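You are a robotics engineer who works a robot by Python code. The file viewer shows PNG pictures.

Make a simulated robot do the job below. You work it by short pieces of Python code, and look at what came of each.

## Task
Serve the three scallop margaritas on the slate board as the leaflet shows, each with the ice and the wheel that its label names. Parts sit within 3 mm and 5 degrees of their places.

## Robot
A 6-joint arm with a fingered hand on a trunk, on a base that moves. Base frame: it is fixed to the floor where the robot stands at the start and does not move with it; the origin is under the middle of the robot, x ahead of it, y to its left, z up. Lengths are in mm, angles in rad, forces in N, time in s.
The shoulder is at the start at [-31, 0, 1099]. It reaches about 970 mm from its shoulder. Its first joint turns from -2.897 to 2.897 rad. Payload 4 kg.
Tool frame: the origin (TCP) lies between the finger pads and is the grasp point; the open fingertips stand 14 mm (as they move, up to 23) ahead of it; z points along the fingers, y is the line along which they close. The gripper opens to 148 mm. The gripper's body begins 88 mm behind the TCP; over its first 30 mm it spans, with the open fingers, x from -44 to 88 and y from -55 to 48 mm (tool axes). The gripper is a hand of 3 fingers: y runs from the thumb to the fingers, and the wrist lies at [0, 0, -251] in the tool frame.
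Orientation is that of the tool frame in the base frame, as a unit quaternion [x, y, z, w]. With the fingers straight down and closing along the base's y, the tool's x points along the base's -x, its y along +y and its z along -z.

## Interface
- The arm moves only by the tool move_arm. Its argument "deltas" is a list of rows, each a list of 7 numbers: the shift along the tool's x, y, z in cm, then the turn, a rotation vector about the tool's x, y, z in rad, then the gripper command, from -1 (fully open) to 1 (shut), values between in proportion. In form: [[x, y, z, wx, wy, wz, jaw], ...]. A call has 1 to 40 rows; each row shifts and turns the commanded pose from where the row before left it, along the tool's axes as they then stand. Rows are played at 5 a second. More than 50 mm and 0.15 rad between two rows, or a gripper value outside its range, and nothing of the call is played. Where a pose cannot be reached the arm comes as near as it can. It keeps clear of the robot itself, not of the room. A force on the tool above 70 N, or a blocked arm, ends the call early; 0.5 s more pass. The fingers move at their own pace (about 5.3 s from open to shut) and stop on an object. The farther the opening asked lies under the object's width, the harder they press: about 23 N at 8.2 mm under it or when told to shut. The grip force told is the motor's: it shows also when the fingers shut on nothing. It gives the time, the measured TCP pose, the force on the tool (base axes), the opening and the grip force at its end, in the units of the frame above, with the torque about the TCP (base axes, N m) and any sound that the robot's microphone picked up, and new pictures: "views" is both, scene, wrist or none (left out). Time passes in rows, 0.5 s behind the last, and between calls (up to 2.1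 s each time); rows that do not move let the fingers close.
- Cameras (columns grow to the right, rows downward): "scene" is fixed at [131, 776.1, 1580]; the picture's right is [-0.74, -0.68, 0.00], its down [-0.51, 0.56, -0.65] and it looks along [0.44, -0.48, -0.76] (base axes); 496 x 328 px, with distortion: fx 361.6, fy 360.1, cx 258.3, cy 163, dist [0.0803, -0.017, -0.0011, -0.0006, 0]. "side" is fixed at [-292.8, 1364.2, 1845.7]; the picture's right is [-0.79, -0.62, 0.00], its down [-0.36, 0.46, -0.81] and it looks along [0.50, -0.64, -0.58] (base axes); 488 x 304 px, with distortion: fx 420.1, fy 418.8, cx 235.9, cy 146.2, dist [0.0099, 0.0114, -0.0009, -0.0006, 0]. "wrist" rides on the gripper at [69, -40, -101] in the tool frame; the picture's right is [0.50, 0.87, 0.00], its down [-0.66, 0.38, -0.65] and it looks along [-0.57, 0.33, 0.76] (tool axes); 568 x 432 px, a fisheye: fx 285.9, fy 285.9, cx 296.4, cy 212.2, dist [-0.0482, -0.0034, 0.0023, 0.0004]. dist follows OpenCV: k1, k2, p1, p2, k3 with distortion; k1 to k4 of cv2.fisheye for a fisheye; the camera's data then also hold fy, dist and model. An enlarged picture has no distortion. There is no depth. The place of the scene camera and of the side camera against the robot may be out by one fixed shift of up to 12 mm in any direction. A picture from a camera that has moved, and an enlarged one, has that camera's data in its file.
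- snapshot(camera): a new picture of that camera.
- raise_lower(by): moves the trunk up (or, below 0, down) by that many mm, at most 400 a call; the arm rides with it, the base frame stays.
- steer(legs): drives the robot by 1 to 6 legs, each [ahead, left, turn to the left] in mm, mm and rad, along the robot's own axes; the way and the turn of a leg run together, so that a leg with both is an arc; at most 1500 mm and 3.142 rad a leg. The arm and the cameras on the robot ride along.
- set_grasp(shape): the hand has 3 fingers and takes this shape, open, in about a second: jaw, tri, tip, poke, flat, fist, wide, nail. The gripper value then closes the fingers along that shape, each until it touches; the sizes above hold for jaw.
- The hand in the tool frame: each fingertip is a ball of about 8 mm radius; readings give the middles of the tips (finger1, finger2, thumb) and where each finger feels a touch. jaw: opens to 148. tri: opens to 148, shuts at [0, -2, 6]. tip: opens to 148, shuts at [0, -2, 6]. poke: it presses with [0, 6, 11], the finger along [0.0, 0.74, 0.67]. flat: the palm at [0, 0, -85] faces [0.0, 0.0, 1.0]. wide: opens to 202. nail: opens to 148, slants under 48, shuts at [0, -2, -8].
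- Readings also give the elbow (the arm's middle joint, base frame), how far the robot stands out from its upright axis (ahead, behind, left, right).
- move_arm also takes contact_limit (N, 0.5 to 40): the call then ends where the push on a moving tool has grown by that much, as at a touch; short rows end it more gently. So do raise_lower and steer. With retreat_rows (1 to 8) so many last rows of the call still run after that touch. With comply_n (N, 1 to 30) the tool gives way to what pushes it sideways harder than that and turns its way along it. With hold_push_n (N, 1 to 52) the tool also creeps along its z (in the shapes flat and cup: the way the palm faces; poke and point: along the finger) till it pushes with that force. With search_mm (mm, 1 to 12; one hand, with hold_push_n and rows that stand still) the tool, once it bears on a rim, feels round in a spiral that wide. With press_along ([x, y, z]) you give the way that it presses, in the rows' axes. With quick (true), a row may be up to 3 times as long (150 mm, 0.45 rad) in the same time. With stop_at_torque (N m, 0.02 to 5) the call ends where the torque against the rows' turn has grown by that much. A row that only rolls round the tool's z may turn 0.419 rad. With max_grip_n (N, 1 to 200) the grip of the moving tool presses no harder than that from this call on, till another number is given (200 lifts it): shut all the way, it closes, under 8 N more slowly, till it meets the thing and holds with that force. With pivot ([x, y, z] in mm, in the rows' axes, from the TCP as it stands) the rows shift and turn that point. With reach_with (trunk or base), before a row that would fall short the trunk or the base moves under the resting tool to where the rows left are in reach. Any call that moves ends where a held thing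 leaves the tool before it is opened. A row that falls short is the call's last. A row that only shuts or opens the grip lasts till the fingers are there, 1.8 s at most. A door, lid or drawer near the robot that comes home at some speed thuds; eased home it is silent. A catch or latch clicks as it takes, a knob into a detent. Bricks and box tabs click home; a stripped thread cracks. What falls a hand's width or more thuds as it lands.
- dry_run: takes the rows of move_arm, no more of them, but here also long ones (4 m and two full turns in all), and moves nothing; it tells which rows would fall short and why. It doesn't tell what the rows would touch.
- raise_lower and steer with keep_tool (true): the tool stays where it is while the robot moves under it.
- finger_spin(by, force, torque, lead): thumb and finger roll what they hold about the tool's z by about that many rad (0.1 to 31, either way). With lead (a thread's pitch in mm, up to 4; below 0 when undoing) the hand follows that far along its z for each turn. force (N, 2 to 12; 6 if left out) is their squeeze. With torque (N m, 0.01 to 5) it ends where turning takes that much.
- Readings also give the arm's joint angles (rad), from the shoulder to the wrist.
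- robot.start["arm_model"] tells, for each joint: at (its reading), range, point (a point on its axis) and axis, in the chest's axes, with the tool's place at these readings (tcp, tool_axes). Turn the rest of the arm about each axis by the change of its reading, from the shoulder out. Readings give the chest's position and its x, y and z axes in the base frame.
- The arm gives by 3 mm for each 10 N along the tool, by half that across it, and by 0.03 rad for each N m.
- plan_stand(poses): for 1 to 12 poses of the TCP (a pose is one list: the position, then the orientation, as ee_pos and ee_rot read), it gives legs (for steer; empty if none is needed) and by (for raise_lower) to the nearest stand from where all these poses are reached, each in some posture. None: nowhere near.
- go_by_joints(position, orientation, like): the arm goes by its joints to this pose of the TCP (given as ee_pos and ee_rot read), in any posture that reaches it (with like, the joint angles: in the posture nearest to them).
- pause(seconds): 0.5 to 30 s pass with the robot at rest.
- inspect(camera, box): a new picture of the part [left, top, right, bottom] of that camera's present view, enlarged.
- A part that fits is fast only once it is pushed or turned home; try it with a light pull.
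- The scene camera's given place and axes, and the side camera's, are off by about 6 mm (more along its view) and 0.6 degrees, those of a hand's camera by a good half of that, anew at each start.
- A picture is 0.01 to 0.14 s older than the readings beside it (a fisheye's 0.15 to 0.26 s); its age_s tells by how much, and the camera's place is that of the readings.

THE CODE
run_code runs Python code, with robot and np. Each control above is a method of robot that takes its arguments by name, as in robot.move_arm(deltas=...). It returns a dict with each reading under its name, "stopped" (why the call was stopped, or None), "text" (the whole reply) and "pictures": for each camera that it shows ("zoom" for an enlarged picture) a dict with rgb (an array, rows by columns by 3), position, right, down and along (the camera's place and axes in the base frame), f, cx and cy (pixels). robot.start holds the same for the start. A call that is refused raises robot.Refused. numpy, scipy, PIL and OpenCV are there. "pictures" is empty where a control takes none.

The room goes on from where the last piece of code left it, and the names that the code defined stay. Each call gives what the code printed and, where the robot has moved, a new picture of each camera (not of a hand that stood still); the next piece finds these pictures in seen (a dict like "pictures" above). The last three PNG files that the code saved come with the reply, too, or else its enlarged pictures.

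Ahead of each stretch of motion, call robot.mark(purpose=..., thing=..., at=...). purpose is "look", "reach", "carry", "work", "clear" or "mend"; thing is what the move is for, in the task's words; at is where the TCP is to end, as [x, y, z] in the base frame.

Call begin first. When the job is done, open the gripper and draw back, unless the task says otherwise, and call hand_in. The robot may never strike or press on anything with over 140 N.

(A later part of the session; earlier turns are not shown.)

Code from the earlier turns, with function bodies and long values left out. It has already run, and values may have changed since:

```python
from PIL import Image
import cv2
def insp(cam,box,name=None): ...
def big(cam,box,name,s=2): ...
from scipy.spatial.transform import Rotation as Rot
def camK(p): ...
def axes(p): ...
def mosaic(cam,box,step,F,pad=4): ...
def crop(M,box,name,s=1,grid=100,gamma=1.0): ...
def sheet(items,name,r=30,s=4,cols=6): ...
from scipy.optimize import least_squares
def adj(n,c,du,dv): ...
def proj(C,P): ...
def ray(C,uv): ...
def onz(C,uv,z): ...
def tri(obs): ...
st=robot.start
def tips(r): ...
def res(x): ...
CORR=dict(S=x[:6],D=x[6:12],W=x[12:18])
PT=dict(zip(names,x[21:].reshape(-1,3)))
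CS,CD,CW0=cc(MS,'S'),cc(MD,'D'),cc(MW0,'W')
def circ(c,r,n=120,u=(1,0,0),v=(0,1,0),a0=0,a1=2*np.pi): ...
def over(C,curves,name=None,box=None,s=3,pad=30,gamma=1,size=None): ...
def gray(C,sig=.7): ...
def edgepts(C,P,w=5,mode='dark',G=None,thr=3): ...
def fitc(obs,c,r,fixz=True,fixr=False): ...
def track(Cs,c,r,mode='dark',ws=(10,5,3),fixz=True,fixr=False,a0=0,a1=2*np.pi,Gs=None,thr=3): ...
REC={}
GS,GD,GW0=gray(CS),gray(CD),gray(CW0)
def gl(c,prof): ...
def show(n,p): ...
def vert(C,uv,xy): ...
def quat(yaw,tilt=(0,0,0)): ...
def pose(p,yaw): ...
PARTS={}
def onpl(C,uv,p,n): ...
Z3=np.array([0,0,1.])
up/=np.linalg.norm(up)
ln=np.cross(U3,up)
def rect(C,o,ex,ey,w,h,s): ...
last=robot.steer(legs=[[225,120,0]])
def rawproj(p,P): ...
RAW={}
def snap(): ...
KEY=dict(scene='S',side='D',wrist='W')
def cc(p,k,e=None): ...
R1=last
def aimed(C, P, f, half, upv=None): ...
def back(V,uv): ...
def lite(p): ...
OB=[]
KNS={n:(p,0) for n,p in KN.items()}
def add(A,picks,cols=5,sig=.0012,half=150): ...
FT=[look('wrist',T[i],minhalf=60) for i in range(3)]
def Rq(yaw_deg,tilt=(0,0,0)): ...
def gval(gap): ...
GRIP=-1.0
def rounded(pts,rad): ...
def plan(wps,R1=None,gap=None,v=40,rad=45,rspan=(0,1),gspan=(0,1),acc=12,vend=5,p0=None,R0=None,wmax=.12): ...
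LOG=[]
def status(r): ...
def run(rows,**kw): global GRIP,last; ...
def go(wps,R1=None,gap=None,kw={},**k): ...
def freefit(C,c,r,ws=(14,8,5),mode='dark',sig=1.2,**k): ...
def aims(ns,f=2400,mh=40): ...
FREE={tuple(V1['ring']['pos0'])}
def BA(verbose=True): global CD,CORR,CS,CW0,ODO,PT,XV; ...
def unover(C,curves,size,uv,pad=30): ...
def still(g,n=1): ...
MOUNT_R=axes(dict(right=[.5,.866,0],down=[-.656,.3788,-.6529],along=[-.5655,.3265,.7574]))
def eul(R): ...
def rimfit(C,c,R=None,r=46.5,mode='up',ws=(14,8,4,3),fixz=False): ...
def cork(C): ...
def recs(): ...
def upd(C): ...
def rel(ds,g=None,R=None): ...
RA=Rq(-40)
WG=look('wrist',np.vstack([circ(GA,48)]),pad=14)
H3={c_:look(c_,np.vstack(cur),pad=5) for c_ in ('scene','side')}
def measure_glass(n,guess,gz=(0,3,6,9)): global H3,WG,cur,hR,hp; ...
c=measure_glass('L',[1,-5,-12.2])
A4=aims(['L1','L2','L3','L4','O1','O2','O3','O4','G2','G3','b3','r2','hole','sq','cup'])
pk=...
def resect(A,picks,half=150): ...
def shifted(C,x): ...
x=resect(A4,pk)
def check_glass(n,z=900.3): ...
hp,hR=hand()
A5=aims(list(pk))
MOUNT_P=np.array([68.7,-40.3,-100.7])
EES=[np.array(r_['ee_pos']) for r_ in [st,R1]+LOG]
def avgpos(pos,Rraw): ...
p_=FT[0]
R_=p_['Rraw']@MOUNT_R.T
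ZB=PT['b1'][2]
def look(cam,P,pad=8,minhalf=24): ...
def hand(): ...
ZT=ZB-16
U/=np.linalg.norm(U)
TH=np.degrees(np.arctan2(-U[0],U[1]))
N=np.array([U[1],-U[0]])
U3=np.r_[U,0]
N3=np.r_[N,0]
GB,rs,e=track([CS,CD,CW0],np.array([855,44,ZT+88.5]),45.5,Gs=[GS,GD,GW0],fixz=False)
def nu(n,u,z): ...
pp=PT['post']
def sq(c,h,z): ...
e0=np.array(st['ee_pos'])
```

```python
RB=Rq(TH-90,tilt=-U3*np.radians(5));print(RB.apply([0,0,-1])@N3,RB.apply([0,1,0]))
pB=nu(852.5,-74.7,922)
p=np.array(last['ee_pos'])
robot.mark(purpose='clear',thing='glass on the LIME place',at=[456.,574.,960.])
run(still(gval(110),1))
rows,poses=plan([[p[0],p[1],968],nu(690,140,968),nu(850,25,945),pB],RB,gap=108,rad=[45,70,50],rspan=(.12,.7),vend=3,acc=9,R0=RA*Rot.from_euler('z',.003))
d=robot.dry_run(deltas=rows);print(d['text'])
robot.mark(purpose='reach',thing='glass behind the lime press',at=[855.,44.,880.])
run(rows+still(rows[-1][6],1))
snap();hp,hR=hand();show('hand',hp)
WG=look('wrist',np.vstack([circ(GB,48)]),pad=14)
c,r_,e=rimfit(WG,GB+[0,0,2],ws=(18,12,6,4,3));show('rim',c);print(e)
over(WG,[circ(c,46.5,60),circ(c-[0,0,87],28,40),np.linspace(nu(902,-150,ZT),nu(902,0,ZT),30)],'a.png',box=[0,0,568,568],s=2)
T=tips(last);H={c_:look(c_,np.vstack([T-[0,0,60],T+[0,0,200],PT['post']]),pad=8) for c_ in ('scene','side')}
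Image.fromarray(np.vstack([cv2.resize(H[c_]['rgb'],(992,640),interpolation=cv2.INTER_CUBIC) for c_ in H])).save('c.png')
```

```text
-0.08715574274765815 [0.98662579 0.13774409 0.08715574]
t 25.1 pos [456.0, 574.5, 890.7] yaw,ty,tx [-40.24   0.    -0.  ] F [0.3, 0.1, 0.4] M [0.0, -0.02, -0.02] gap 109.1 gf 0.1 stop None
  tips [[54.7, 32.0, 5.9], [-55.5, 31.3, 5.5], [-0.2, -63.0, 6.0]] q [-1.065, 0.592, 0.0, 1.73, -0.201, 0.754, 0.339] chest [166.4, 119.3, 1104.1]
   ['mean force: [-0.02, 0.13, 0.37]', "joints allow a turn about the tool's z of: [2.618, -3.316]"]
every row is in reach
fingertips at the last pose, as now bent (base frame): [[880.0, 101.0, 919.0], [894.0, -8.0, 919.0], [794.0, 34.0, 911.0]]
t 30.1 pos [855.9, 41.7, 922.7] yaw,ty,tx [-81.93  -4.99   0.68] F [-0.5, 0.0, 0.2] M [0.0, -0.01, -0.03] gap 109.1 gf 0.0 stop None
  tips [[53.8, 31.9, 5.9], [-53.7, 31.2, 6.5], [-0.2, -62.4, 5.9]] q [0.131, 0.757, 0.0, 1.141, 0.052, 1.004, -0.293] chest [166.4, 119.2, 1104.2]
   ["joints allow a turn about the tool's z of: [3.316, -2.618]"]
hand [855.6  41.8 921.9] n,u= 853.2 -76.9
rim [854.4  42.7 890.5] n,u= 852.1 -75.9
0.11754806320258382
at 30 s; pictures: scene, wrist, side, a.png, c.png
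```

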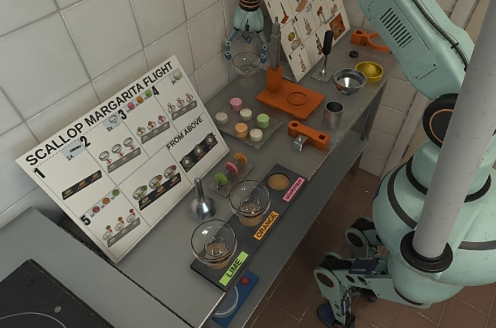

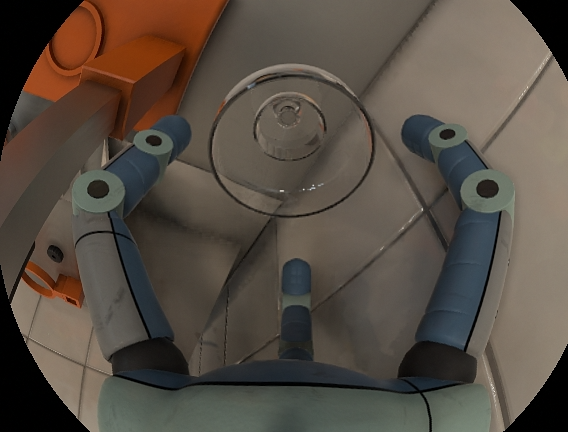

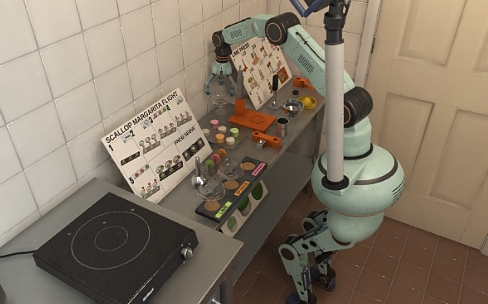

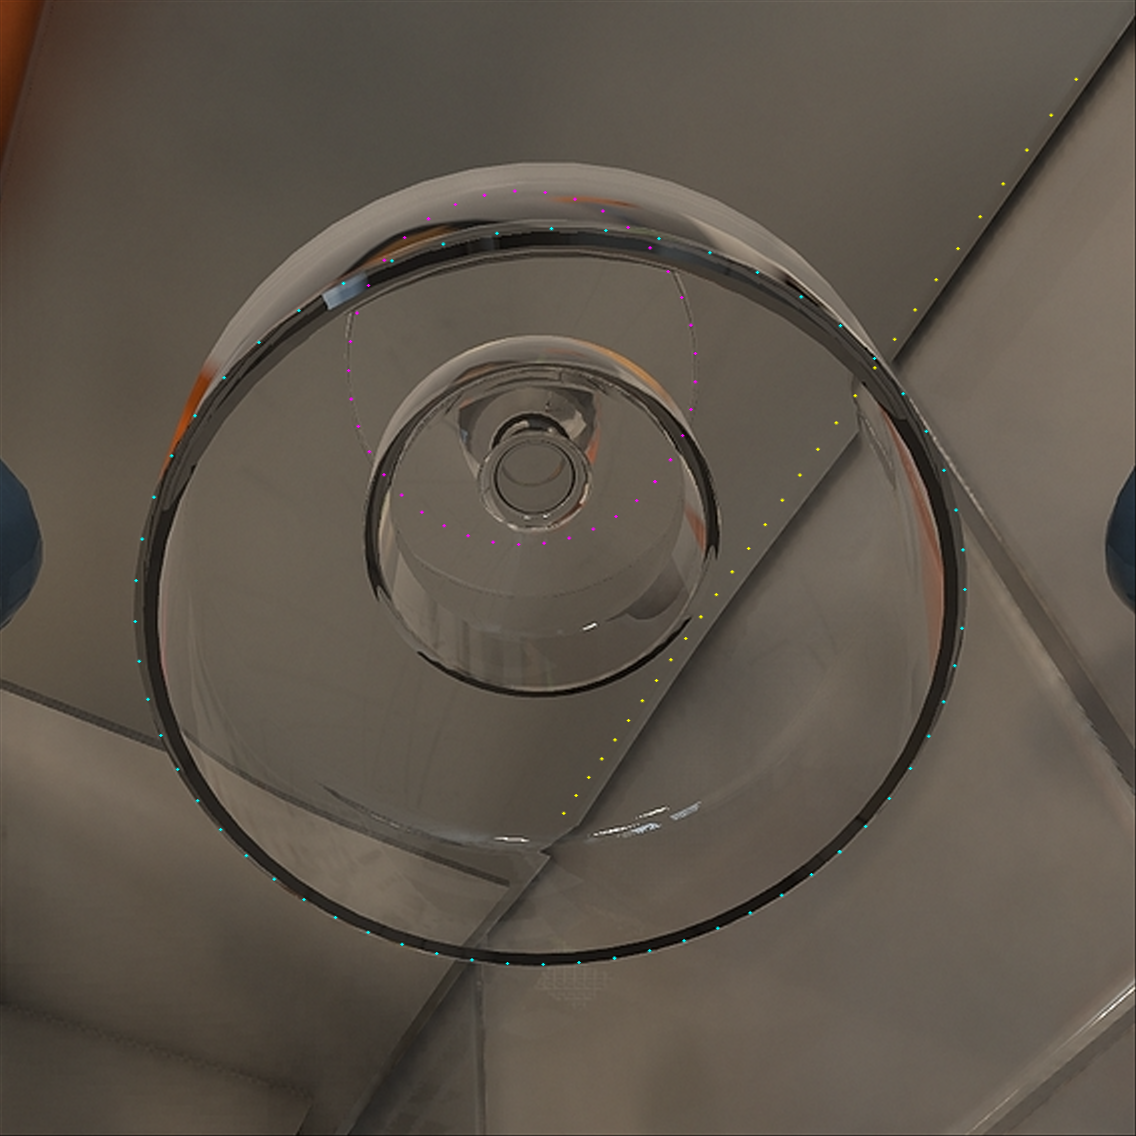

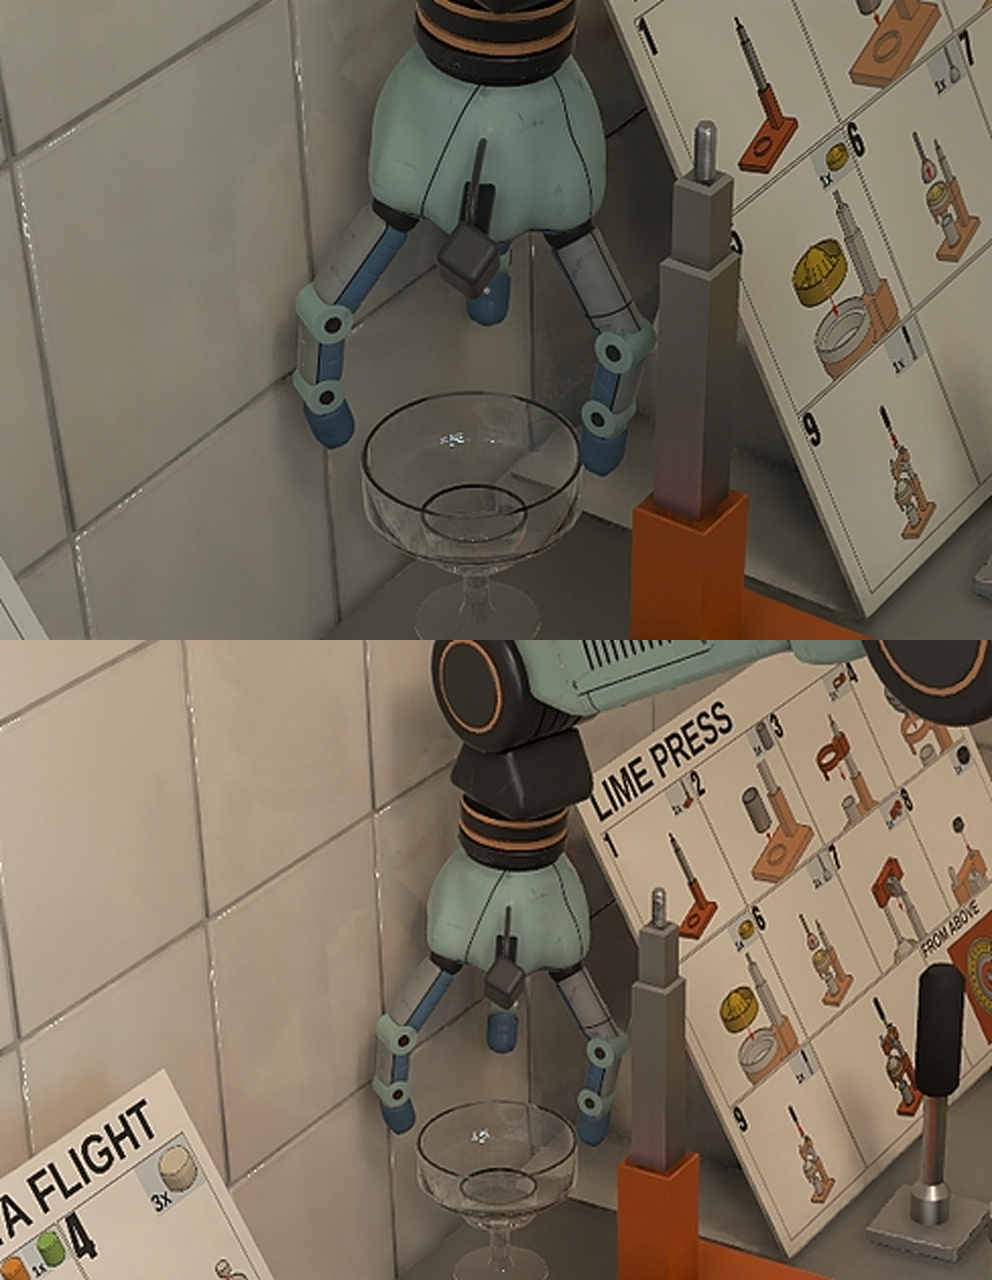

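```python
rows,_=plan([nu(854.3,-75.4,879.8)],gap=106,v=20,acc=8,vend=3,p0=hp)
run(rows+still(gval(78),1),max_grip_n=14)
snap();hp,hR=hand();show('hand',hp)
WG=look('wrist',np.vstack([circ(GB,48)]),pad=14)
c,r_,e=rimfit(WG,c,ws=(18,12,6,4,3));show('rim',c);inT=hR.inv().apply(c-hp);print(e,inT)
over(WG,[circ(c,46.5,60),circ(c-[0,0,87],28,40)],'a.png',box=[0,0,568,568],s=1.6)
```

```text
t 32.3 pos [857.7, 44.9, 880.1] yaw,ty,tx [-81.93  -4.99   0.68] F [-0.1, -0.6, 0.2] M [0.01, 0.05, 0.01] gap 88.4 gf 14.3 stop None
  tips [[44.7, 24.9, 5.9], [-45.8, 25.0, 6.4], [-0.3, -51.4, 6.1]] q [0.126, 0.819, 0.0, 1.154, 0.052, 0.932, -0.29] chest [166.4, 119.3, 1104.1]
   ['touch: [[41.5, 23.2, 6.1], [-41.1, 22.9, 6.1], [0.2, -47.0, 6.0]]', "joints allow a turn about the tool's z of: [3.316, -2.618]"]
hand [858.   44.2 880.3] n,u= 855.9 -74.8
rim [856.9  43.8 891.8] n,u= 854.7 -75.1
0.16882314345153304 [ -0.29977244  -0.15104433 -11.47908315]
at 32 s; pictures: scene, wrist, side, a.png
```

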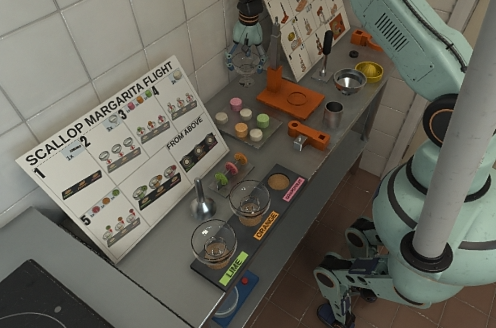

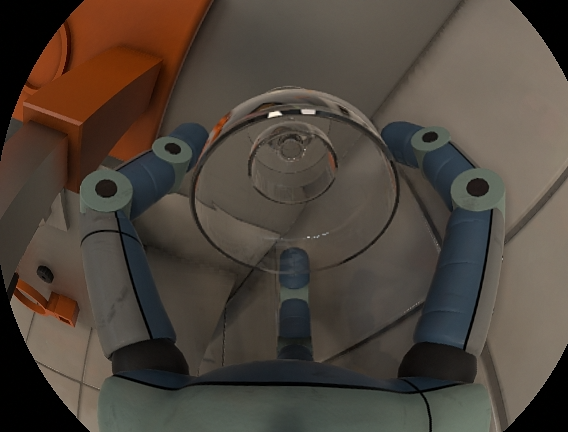

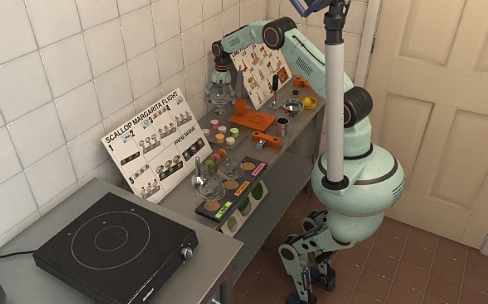

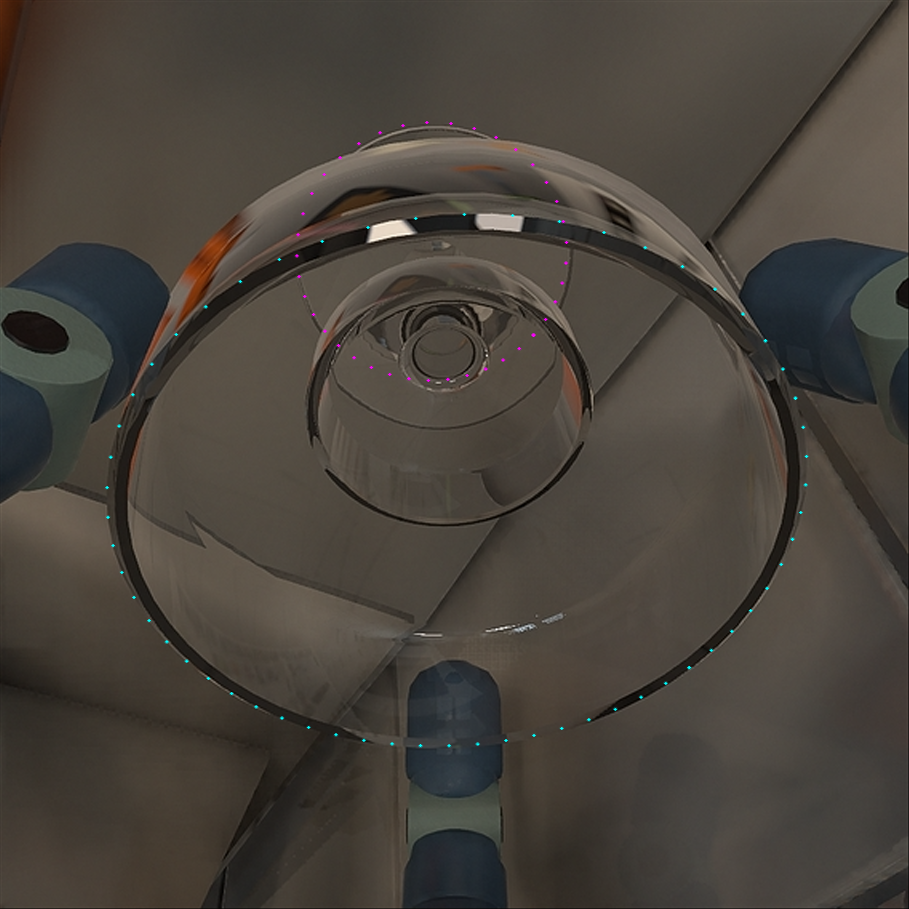

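```python
REFB=dict(W=WG,c=c,hp=hp,hR=hR)
tgt=REC['G']-RB.apply(inT)
robot.mark(purpose='carry',thing='glass to the GRAPEFRUIT place on the slate board',at=[float(tgt[0]),float(tgt[1]),892.])
rows,_=plan([nu(851.5,-74,915),nu(850,45,950),[tgt[0],tgt[1],955],[tgt[0],tgt[1],909]],rad=[25,45,45],v=36,acc=7,vend=3,p0=hp,R0=hR)
run(rows+still(GRIP,1))
c=measure_glass('G',inT)
pk=['G1','G2','G3','G4','b4','b1','hole','sq','t1','t2','iceG','cup','r1','O3','ring']
A6=aims(pk);sheet([(n,A6[n],(150,150)) for n in A6],'b.png',r=150,s=1,cols=5)
```

```text
t 36.6 pos [489.2, 315.5, 908.3] yaw,ty,tx [-82.02  -4.91   0.59] F [0.1, -0.2, -0.2] M [0.0, 0.01, -0.02] gap 88.2 gf 14.1 stop None
  tips [[44.7, 24.9, 5.9], [-46.0, 23.8, 5.6], [-0.7, -53.7, 5.9]] q [-0.635, 0.159, 0.0, 2.382, -0.332, 0.419, 0.789] chest [166.5, 119.3, 1104.1]
   ['touch: [[40.7, 22.5, 6.4], [-40.8, 22.1, 6.5], [0.1, -48.5, 6.0]]', "joints allow a turn about the tool's z of: [2.269, -3.84]"]
[490.7 315.1 908.4] [-82.01  -5.05   0.61]
rim by wrist [489.08 314.68 919.74] 75 0.18 in tool [ -0.25  -0.67 -11.46]
rim by scene (array([488.750572  , 314.8676249 , 918.74341172]), np.float64(45.70824140519749), np.float64(0.2832390747721263))
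rim by scene (array([489.29840782, 313.96824295, 917.74341172]), np.float64(45.79786814271682), np.float64(0.27422845903906534))
rim by scene (array([489.90367503, 313.15848655, 916.74341172]), np.float64(45.859001338575474), np.float64(0.2936024193468185))
recess [489.41 313.33 818.13]
at 37 s; pictures: scene, wrist, side, a.png, c.png, b.png
```

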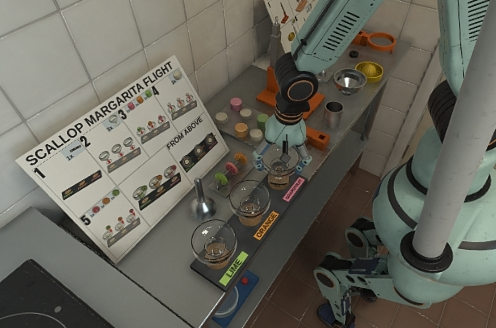

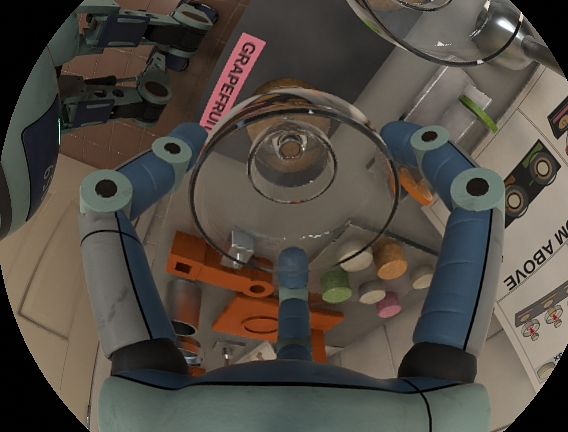

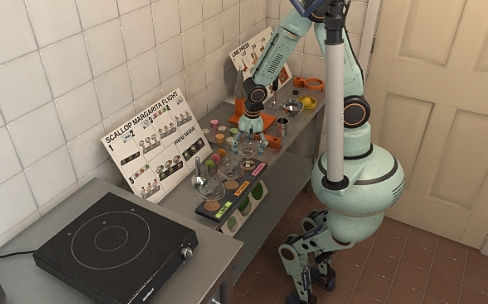

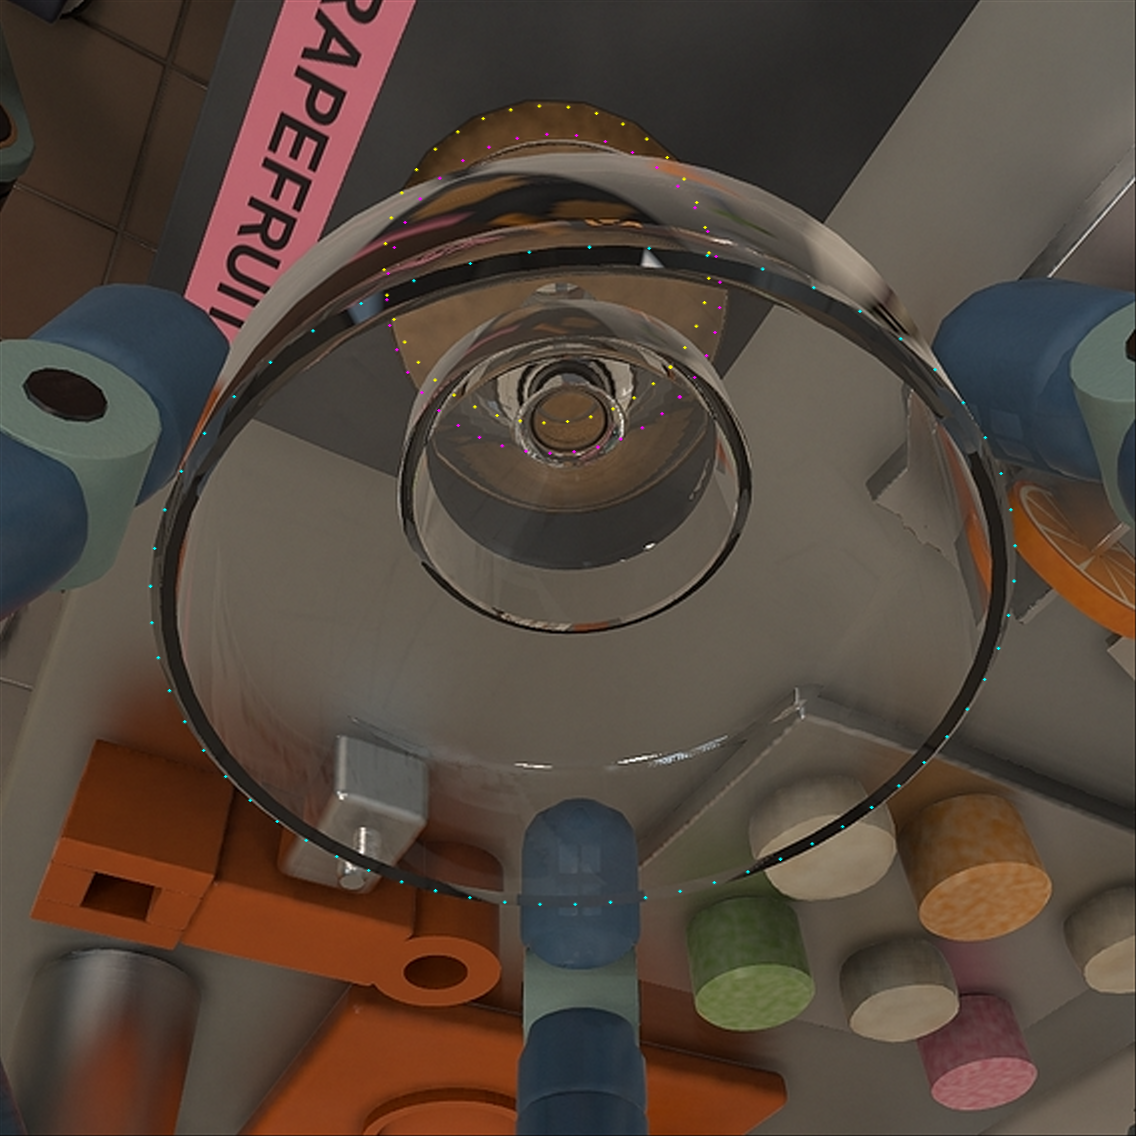

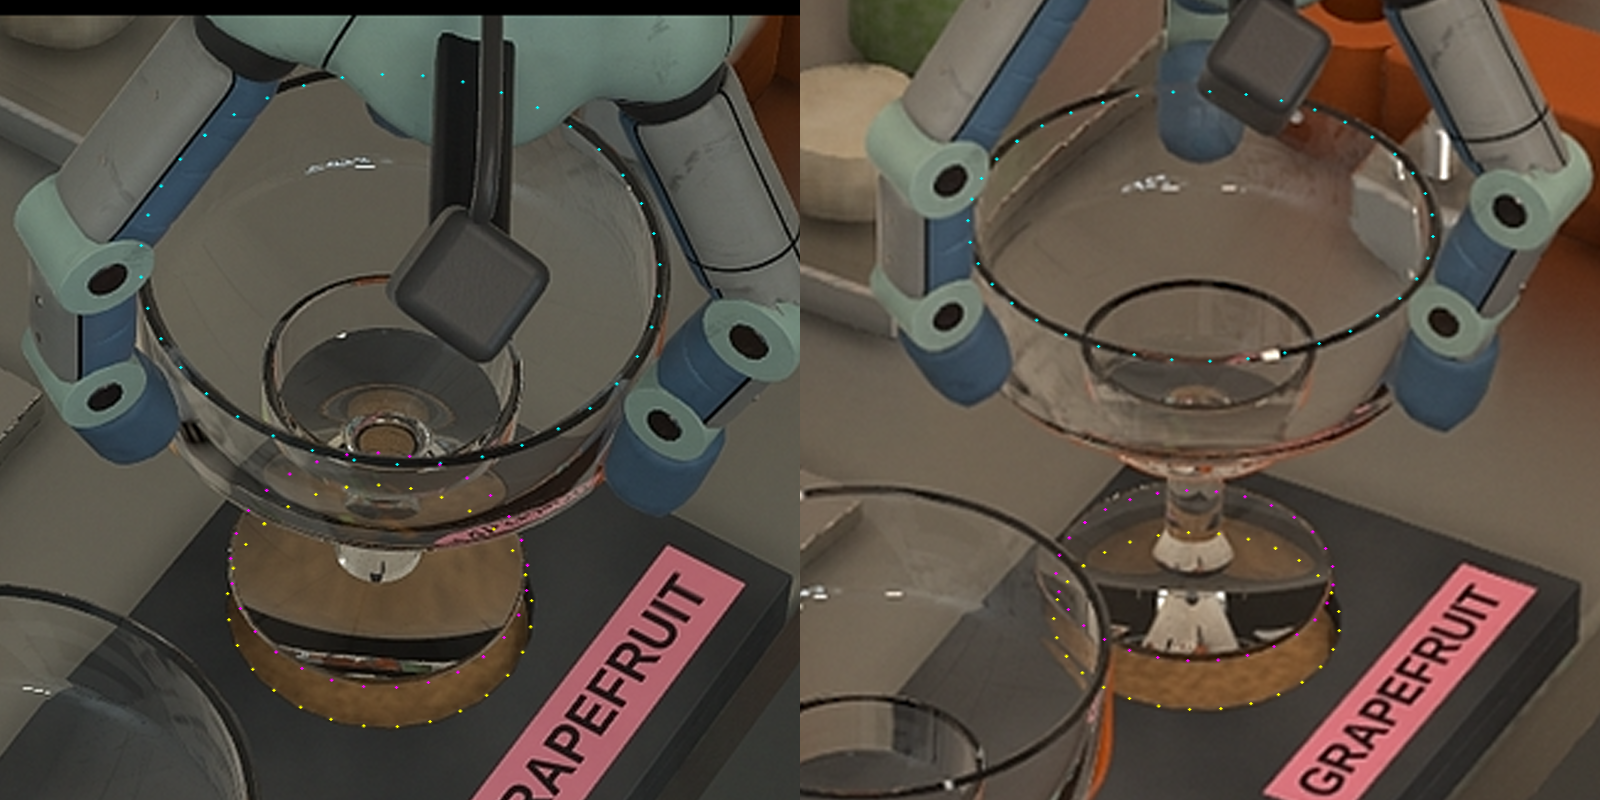

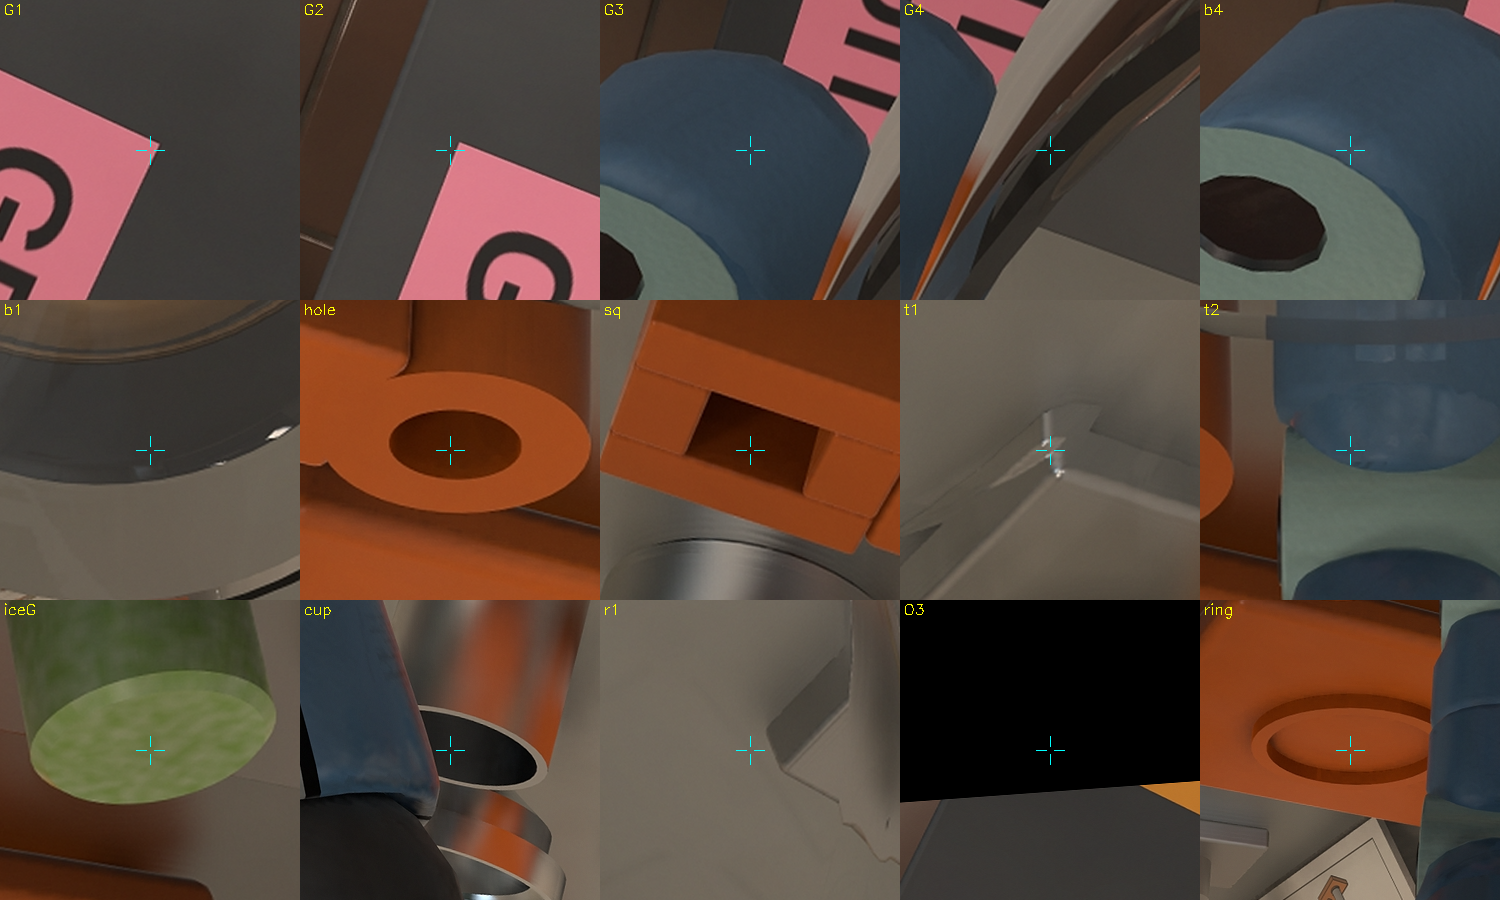

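```python
add(A6,dict(G1=(159,144),G2=(459,142),hole=(455,444),sq=(753,442),iceG=(154,746),ring=(1352,746)))
run(rel([[0,-.4,-5],[0,0,-5],[0,0,-3],[0,0,-3],[0,0,-2],[0,0,-2],[0,0,-2]]),contact_limit=3.5)
BA();ZB=PT['b1'][2];ZT=ZB-16;recs()
for n in 'LOG': check_glass(n,ZB+83.4)
for n,s_,w_ in [('iceG',(1533,704),(1333.5,1089.5)),('iceO',(1403,759.3),(1440,1163)),('iceP',(1371.3,605),(1188,1215)),('s1',(1491.5,796),(1472,1085)),('s2',(1430.8,672),(1269,1150.5)),('s3',(1283.7,695.5),(1326,1230.3))]:
    PARTS[n]=onz(CS,s_,PT['iceG'][2]-(0 if n[0]=='i' else 8));show(n,PARTS[n])
def fingergeo(j=2):
    # knuckle positions (radius, z) of thumb from the wrist picture
    return None
```

```text
t 38.5 pos [489.1, 314.5, 892.2] yaw,ty,tx [-81.93  -4.91   0.75] F [-0.7, 0.3, -0.6] M [0.0, 0.05, 0.01] gap 88.6 gf 13.9 stop stopped in row 7: the force on the tool changed by as much as was asked; the commanded pose now lies on the row's line, as far along as the tool got
  tips [[46.0, 23.8, 5.3], [-46.0, 23.8, 5.6], [-0.7, -53.7, 5.9]] q [-0.628, 0.202, 0.0, 2.389, -0.367, 0.37, 0.82] chest [166.3, 119.3, 1104.1]
   ['touch: [[41.6, 22.0, 5.6], [-41.3, 22.6, 6.1], [0.2, -48.0, 6.1]]', "joints allow a turn about the tool's z of: [2.094, -3.84]", "stopped in row 7: the force on the tool changed by as much as was asked; the commanded pose now lies on the row's line, as far along as the tool got"]
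cost 45.3 n 148 bad []
W [ 0.5097  2.9308 -2.4889  0.0013 -0.0056 -0.002 ] sd [0.6192 0.6765 0.7214 0.0016 0.0011 0.0011] odo [ 0.8061  0.3609 -0.0011] [0.8236 1.3891 0.0018] ptsd [0.57 0.64 0.96]
  view [ 322. -131. 1148.] [-0.5575 -0.3602  0.3807  0.0014 -0.0005  0.0001]
  view [ 377.  588. 1008.] [-0.3356  1.5833 -0.6266 -0.0007 -0.0004 -0.0003]
  view [378. 587. 991.] [ 0.2643 -1.4773  1.3183  0.0003  0.0006 -0.0003]
  view [ 399.  399. 1016.] [ 0.6481  0.4411 -1.2132 -0.0003 -0.0004  0.0003]
  view [ 433.  377. 1005.] [-0.2801  0.3667 -0.1586 -0.0004 -0.0001 -0.0004]
  view [ 552.  -10. 1147.] [ 1.6539 -5.0293 -3.6694  0.0035 -0.0037 -0.0015]
  view [ 553.  -10. 1147.] [ 0.4844 -0.8039  0.4034  0.0003  0.0002  0.    ]
  view [ 624. -290. 1041.] [-0.1864  0.4879 -0.2933 -0.0005 -0.      0.0004]
b1 [533.8 269.2 818.3] [0.2 0.2 0.2]
b3 [385.4 612.2 818.3] [0.3 0.1 0.2]
t1 [613.8 256.8 810.4] [0.2 0.2 0.2]
iceG [670.2 173.  839. ] [0.2 0.2 0.3]
l2 [730.5 -77.7 811.4] [0.2 0.2 0.1]
l5 [ 783.2 -484.8  805.6] [ 0.5 -0.1 -0.2]
r1 [579.2 310.9 806.7] [0.2 0.2 0.3]
post [ 750.6   27.2 1066.9] [-0.   0.2  0.3]
L [453.73 571.5  818.32]
O [471.71 442.45 818.32]
G [489.63 313.49 818.32]
L (array([453.52329583, 572.2519307 , 901.71714601]), np.float64(45.73883906923441), np.float64(0.27755599094908234)) [453.73348373 571.50017551 818.31714601]
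O (array([472.31818191, 442.27108491, 901.71714601]), np.float64(45.73960133111066), np.float64(0.2274420051937014)) [471.71321061 442.44784893 818.31714601]
G (array([489.50092351, 314.27767775, 901.71714601]), np.float64(45.76782866200177), np.float64(0.25293692946254964)) [489.62901303 313.49190725 818.31714601]
iceG [670.1 173.1 839. ] n,u= 687.6 78.8
iceO [691.  245.6 839. ] n,u= 718.4 147.7
iceP [783.9 172.8 839. ] n,u= 800.2 62.8
s1 [647.1 229.4 831. ] n,u= 672.6 137.7
s2 [731.  183.7 831. ] n,u= 749.4 80.8
s3 [774.5 246.8 831. ] n,u= 801.2 137.3
at 39 s; pictures: scene, wrist, side, c.png
```

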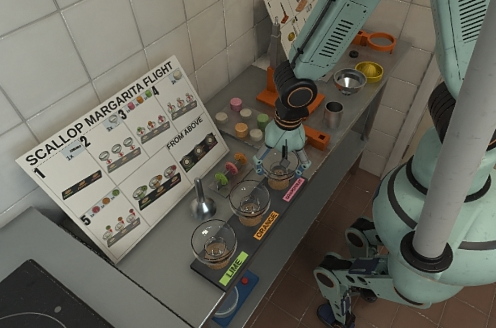

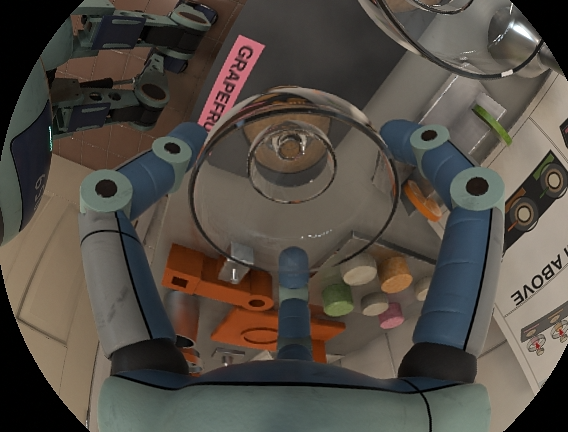

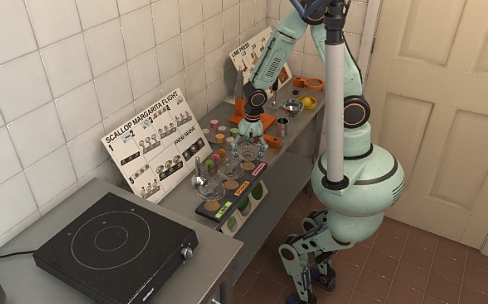

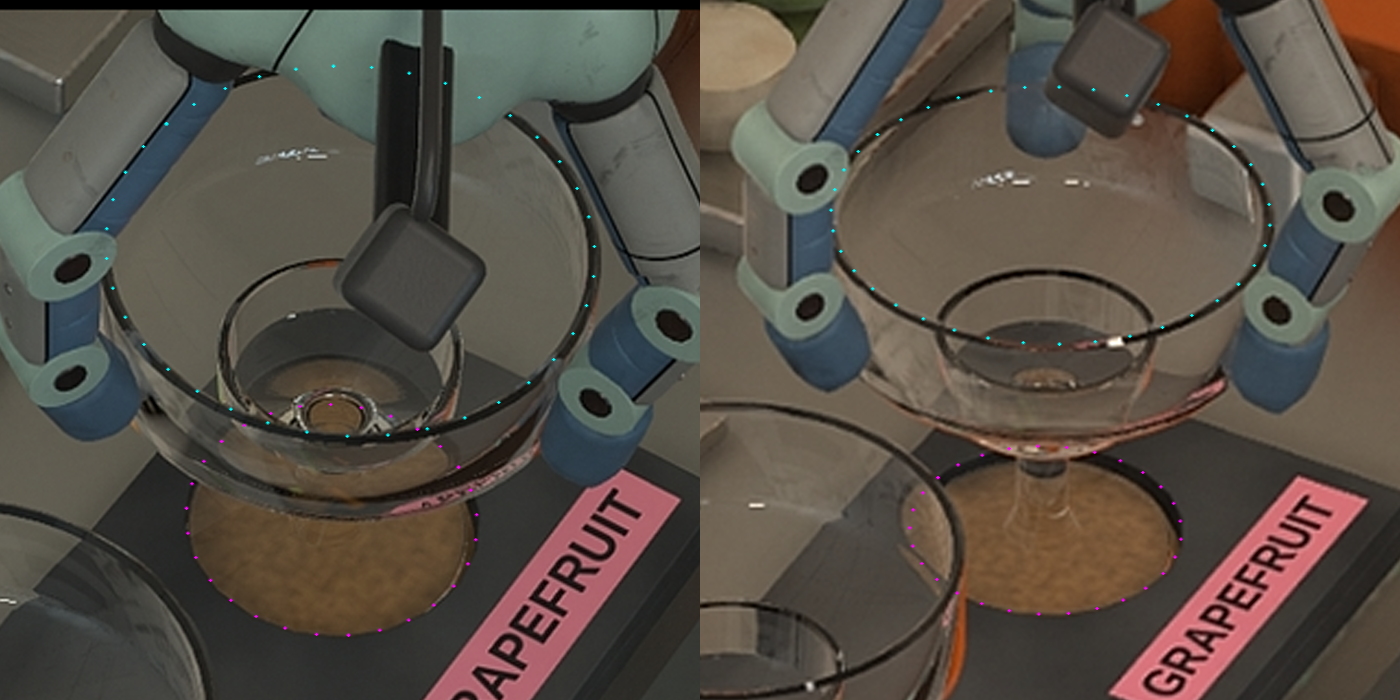

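```python
def rawray(p,uv):
    d=p['dist'];xy=(np.array(uv,float)-[p['cx'],p['cy']])/p['f'];td=np.linalg.norm(xy);th=td
    for _ in range(20): th=td/(1+d[0]*th**2+d[1]*th**4+d[2]*th**6+d[3]*th**8)
    return np.r_[xy/td*np.sin(th),np.cos(th)]
def toolpt(uv,x):
    o=MOUNT_P+MOUNT_R@CORR['W'][:3];d=MOUNT_R@Rot.from_rotvec(CORR['W'][3:]).apply(rawray(RAW['wrist'],uv));q=o+d*(x-o[0])/d[0];return np.array([-q[1],q[2]])
for r_,a,b in [(82,(110,189),(125,127.5)),(67.5,(98,189),(146,136.5)),(62.5,(98,189),(153,140)),(53,(106,188.5),(172,148))]:
    j2,j3=toolpt(a,10.5),toolpt(b,9.5);t=np.array([r_,6]);an=lambda v:round(np.degrees(np.arctan2(v[0],v[1])),1)
    print(r_,j2.round(1),j3.round(1),'len',np.linalg.norm(j3-j2).round(1),np.linalg.norm(t-j3).round(1),'ang',an(j2-[36,-92]),an(j3-j2),an(t-j3))
# glass inner profile from the earlier wrist picture and the scene picture
cO=np.array([472.3,442.3,901.7]);cur=[circ(cO,45.7,40)]
HO={c_:look(c_,np.vstack(cur+[circ(REC['O'],29)]),pad=3) for c_ in ('scene','side')}
cur=[circ(cO,45.7,40),circ(cO-[0,0,23],46.8,40),circ(cO-[0,0,33],20,30),circ(cO-[0,0,46],20,30),circ(cO-[0,0,58],6,20)]
Image.fromarray(np.hstack([over(HO[c_],cur,size=800,pad=15) for c_ in HO])).save('c.png')
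snap();Lw=look('wrist',np.array([PT['l1']+U3*u+up*v for u in(0,140) for v in (0,130)]))
Image.fromarray(rect(CS,PT['l1']+U3*255+up*98,-U3,-up,105,65,14)).save('a.png')
```

```text
82 [ 65.5 -51.6] [ 77.8 -20.5] len 33.5 26.9 ang 36.1 21.7 8.9
67.5 [ 68.6 -53.6] [ 68.2 -20.5] len 33.1 26.5 ang 40.3 -0.8 -1.5
62.5 [ 68.6 -53.6] [ 65.  -20.7] len 33.0 26.9 ang 40.3 -6.4 -5.3
53 [ 66.6 -52.1] [ 56.9 -20.6] len 33.0 26.9 ang 37.5 -17.1 -8.4
at 39 s; pictures: c.png, a.png
```

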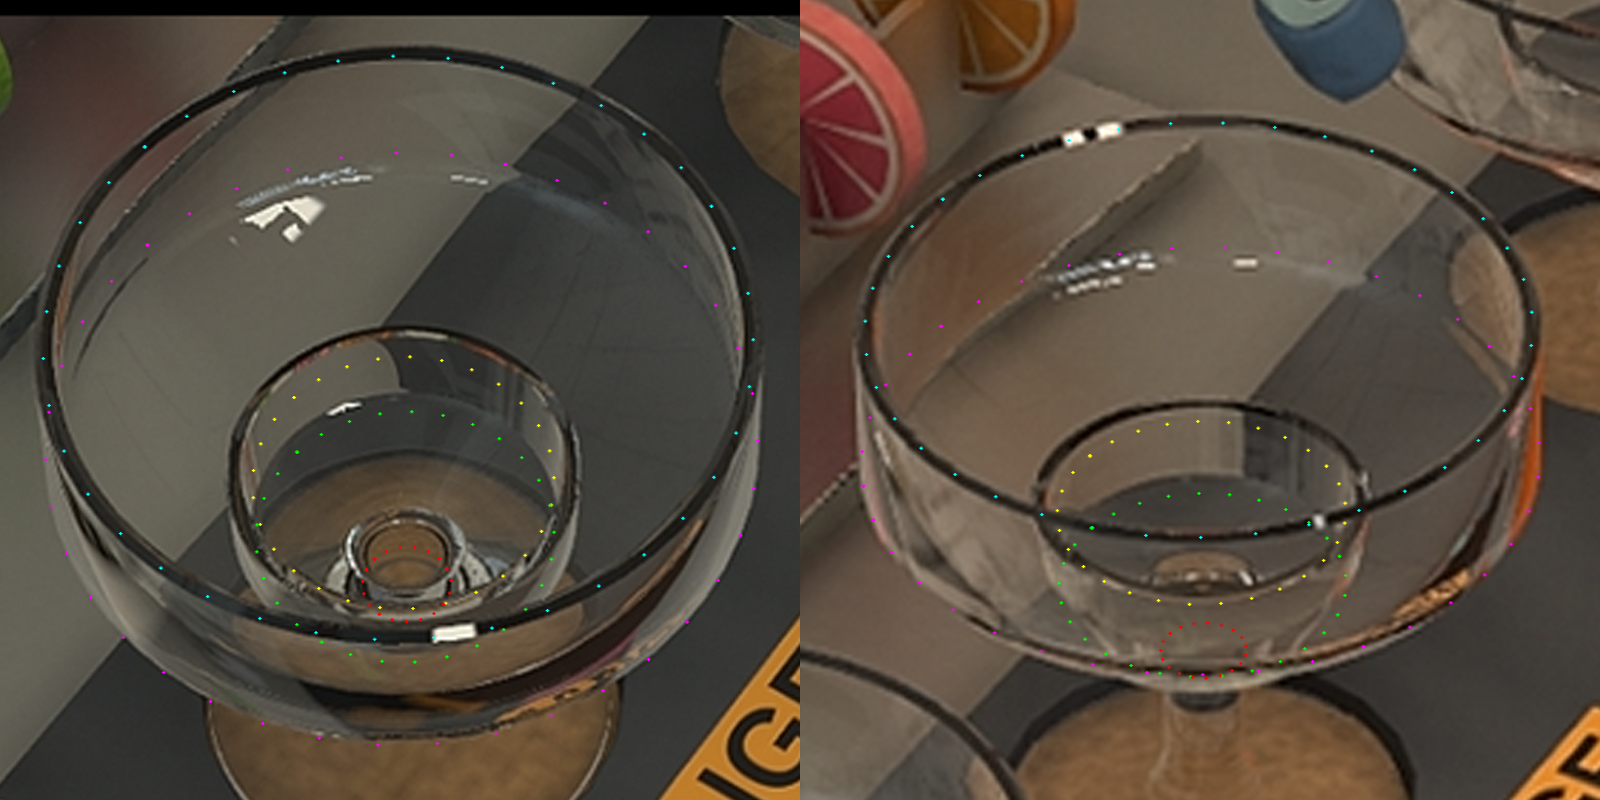

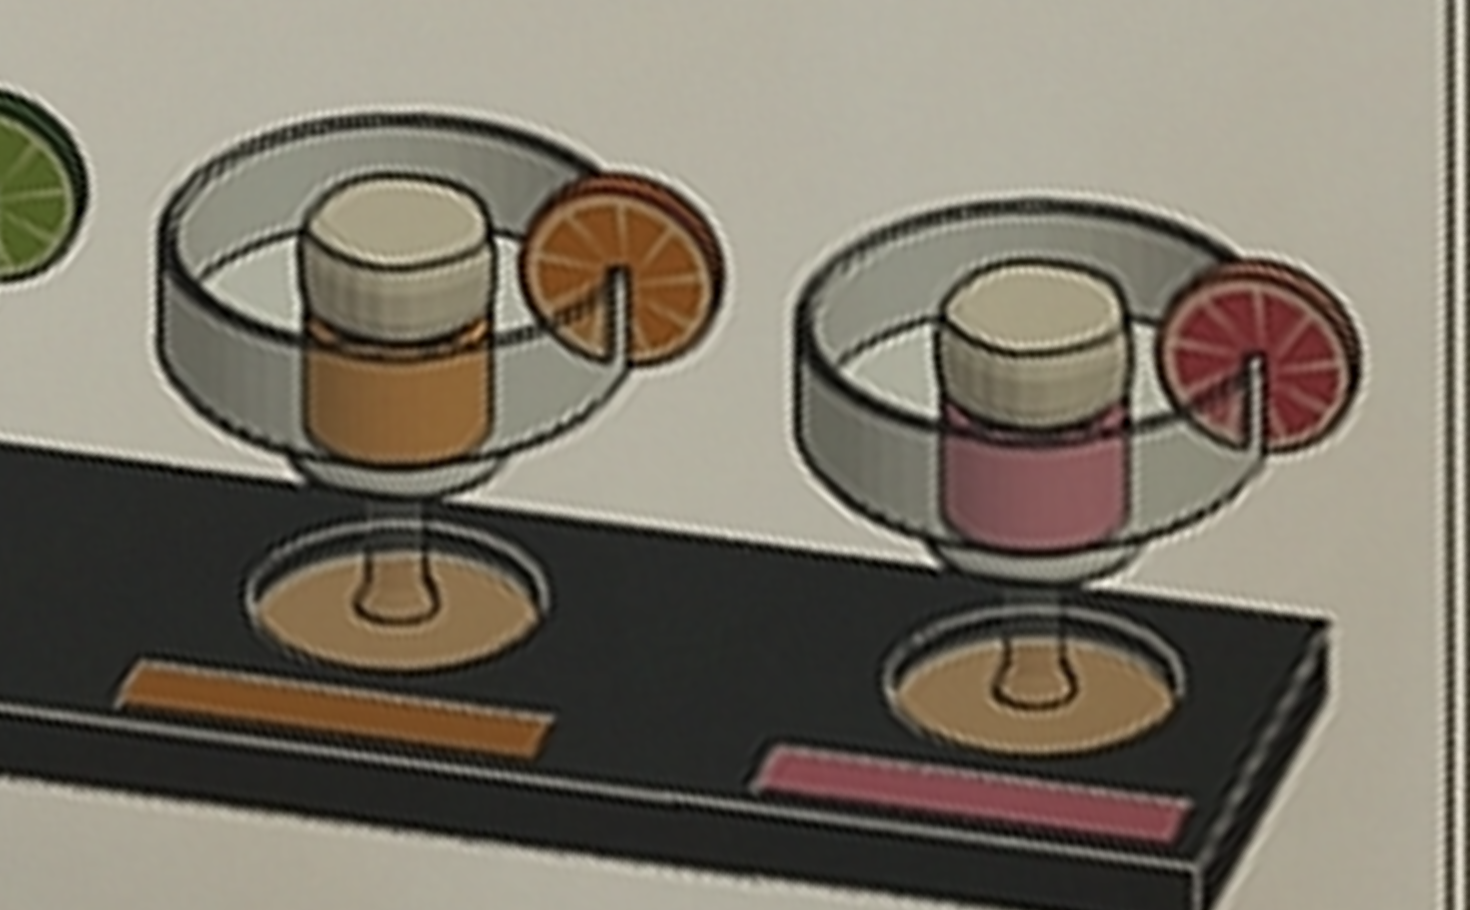

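```python
def Rp(phi): return Rq(phi+TH)
p=np.array(last['ee_pos'])
robot.mark(purpose='clear',thing='glass on the GRAPEFRUIT place',at=[489.,314.,945.])
run(still(gval(108),1))
R_=Rp(-90);t=PARTS['iceG']-R_.apply([0,-1,0])
robot.mark(purpose='reach',thing='green lime ice',at=[float(t[0]),float(t[1]),839.])
rows,_=plan([[p[0],p[1],955],[t[0],t[1],925],[t[0],t[1],864]],R_,gap=50,rad=[30,45],rspan=(.15,.8),gspan=(.13,1),v=28,acc=8,vend=3,R0=RB)
run(rows+still(rows[-1][6],1),max_grip_n=8)
snap();hp,hR=hand();show('hand',hp);print(eul(hR))
def cyl(c,r=18,h=28): return [circ(c,r-1.7,30),circ(c-[0,0,1.7],r,30),circ(c-[0,0,h-1.7],r,30)]
WI=look('wrist',np.vstack(cyl(PARTS['iceG'])+[tips(last)]),pad=25)
over(WI,cyl(PARTS['iceG'])+[tips(last)],'a.png',box=[0,0,568,568],s=2)
T=tips(last);H={c_:look(c_,np.vstack([T-[0,0,60],T+[0,0,100]]),pad=15) for c_ in ('scene','side')}
Image.fromarray(np.vstack([cv2.resize(H[c_]['rgb'],(992,640),interpolation=cv2.INTER_CUBIC) for c_ in H])).save('b.png')
```

```text
t 39.8 pos [489.3, 314.5, 892.4] yaw,ty,tx [-81.93  -5.15   0.69] F [0.3, -0.8, -0.2] M [0.0, -0.05, -0.01] gap 108.5 gf 0.0 stop None
  tips [[54.0, 31.4, 6.7], [-54.1, 31.4, 5.6], [-0.5, -61.4, 5.8]] q [-0.628, 0.202, 0.0, 2.389, -0.372, 0.368, 0.826] chest [166.4, 119.3, 1104.1]
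   ['mean force: [-0.14, 0.14, -0.19]', "joints allow a turn about the tool's z of: [2.094, -3.84]"]
t 43.2 pos [671.2, 172.0, 862.5] yaw,ty,tx [-81.81  -0.39   0.27] F [0.5, 0.0, -1.0] M [0.03, 0.01, -0.01] gap 48.6 gf 0.1 stop None
  tips [[28.2, 16.6, 5.9], [-29.2, 15.8, 5.3], [0.4, -32.9, 6.2]] q [-0.11, 0.48, 0.0, 1.913, -0.024, 0.59, -0.014] chest [166.3, 119.3, 1104.2]
   ["joints allow a turn about the tool's z of: [2.967, -2.967]"]
hand [671.8 171.8 863. ] n,u= 689.1 77.2
[-81.71  -0.31   0.11]
at 43 s; pictures: scene, wrist, side, a.png, b.png
```

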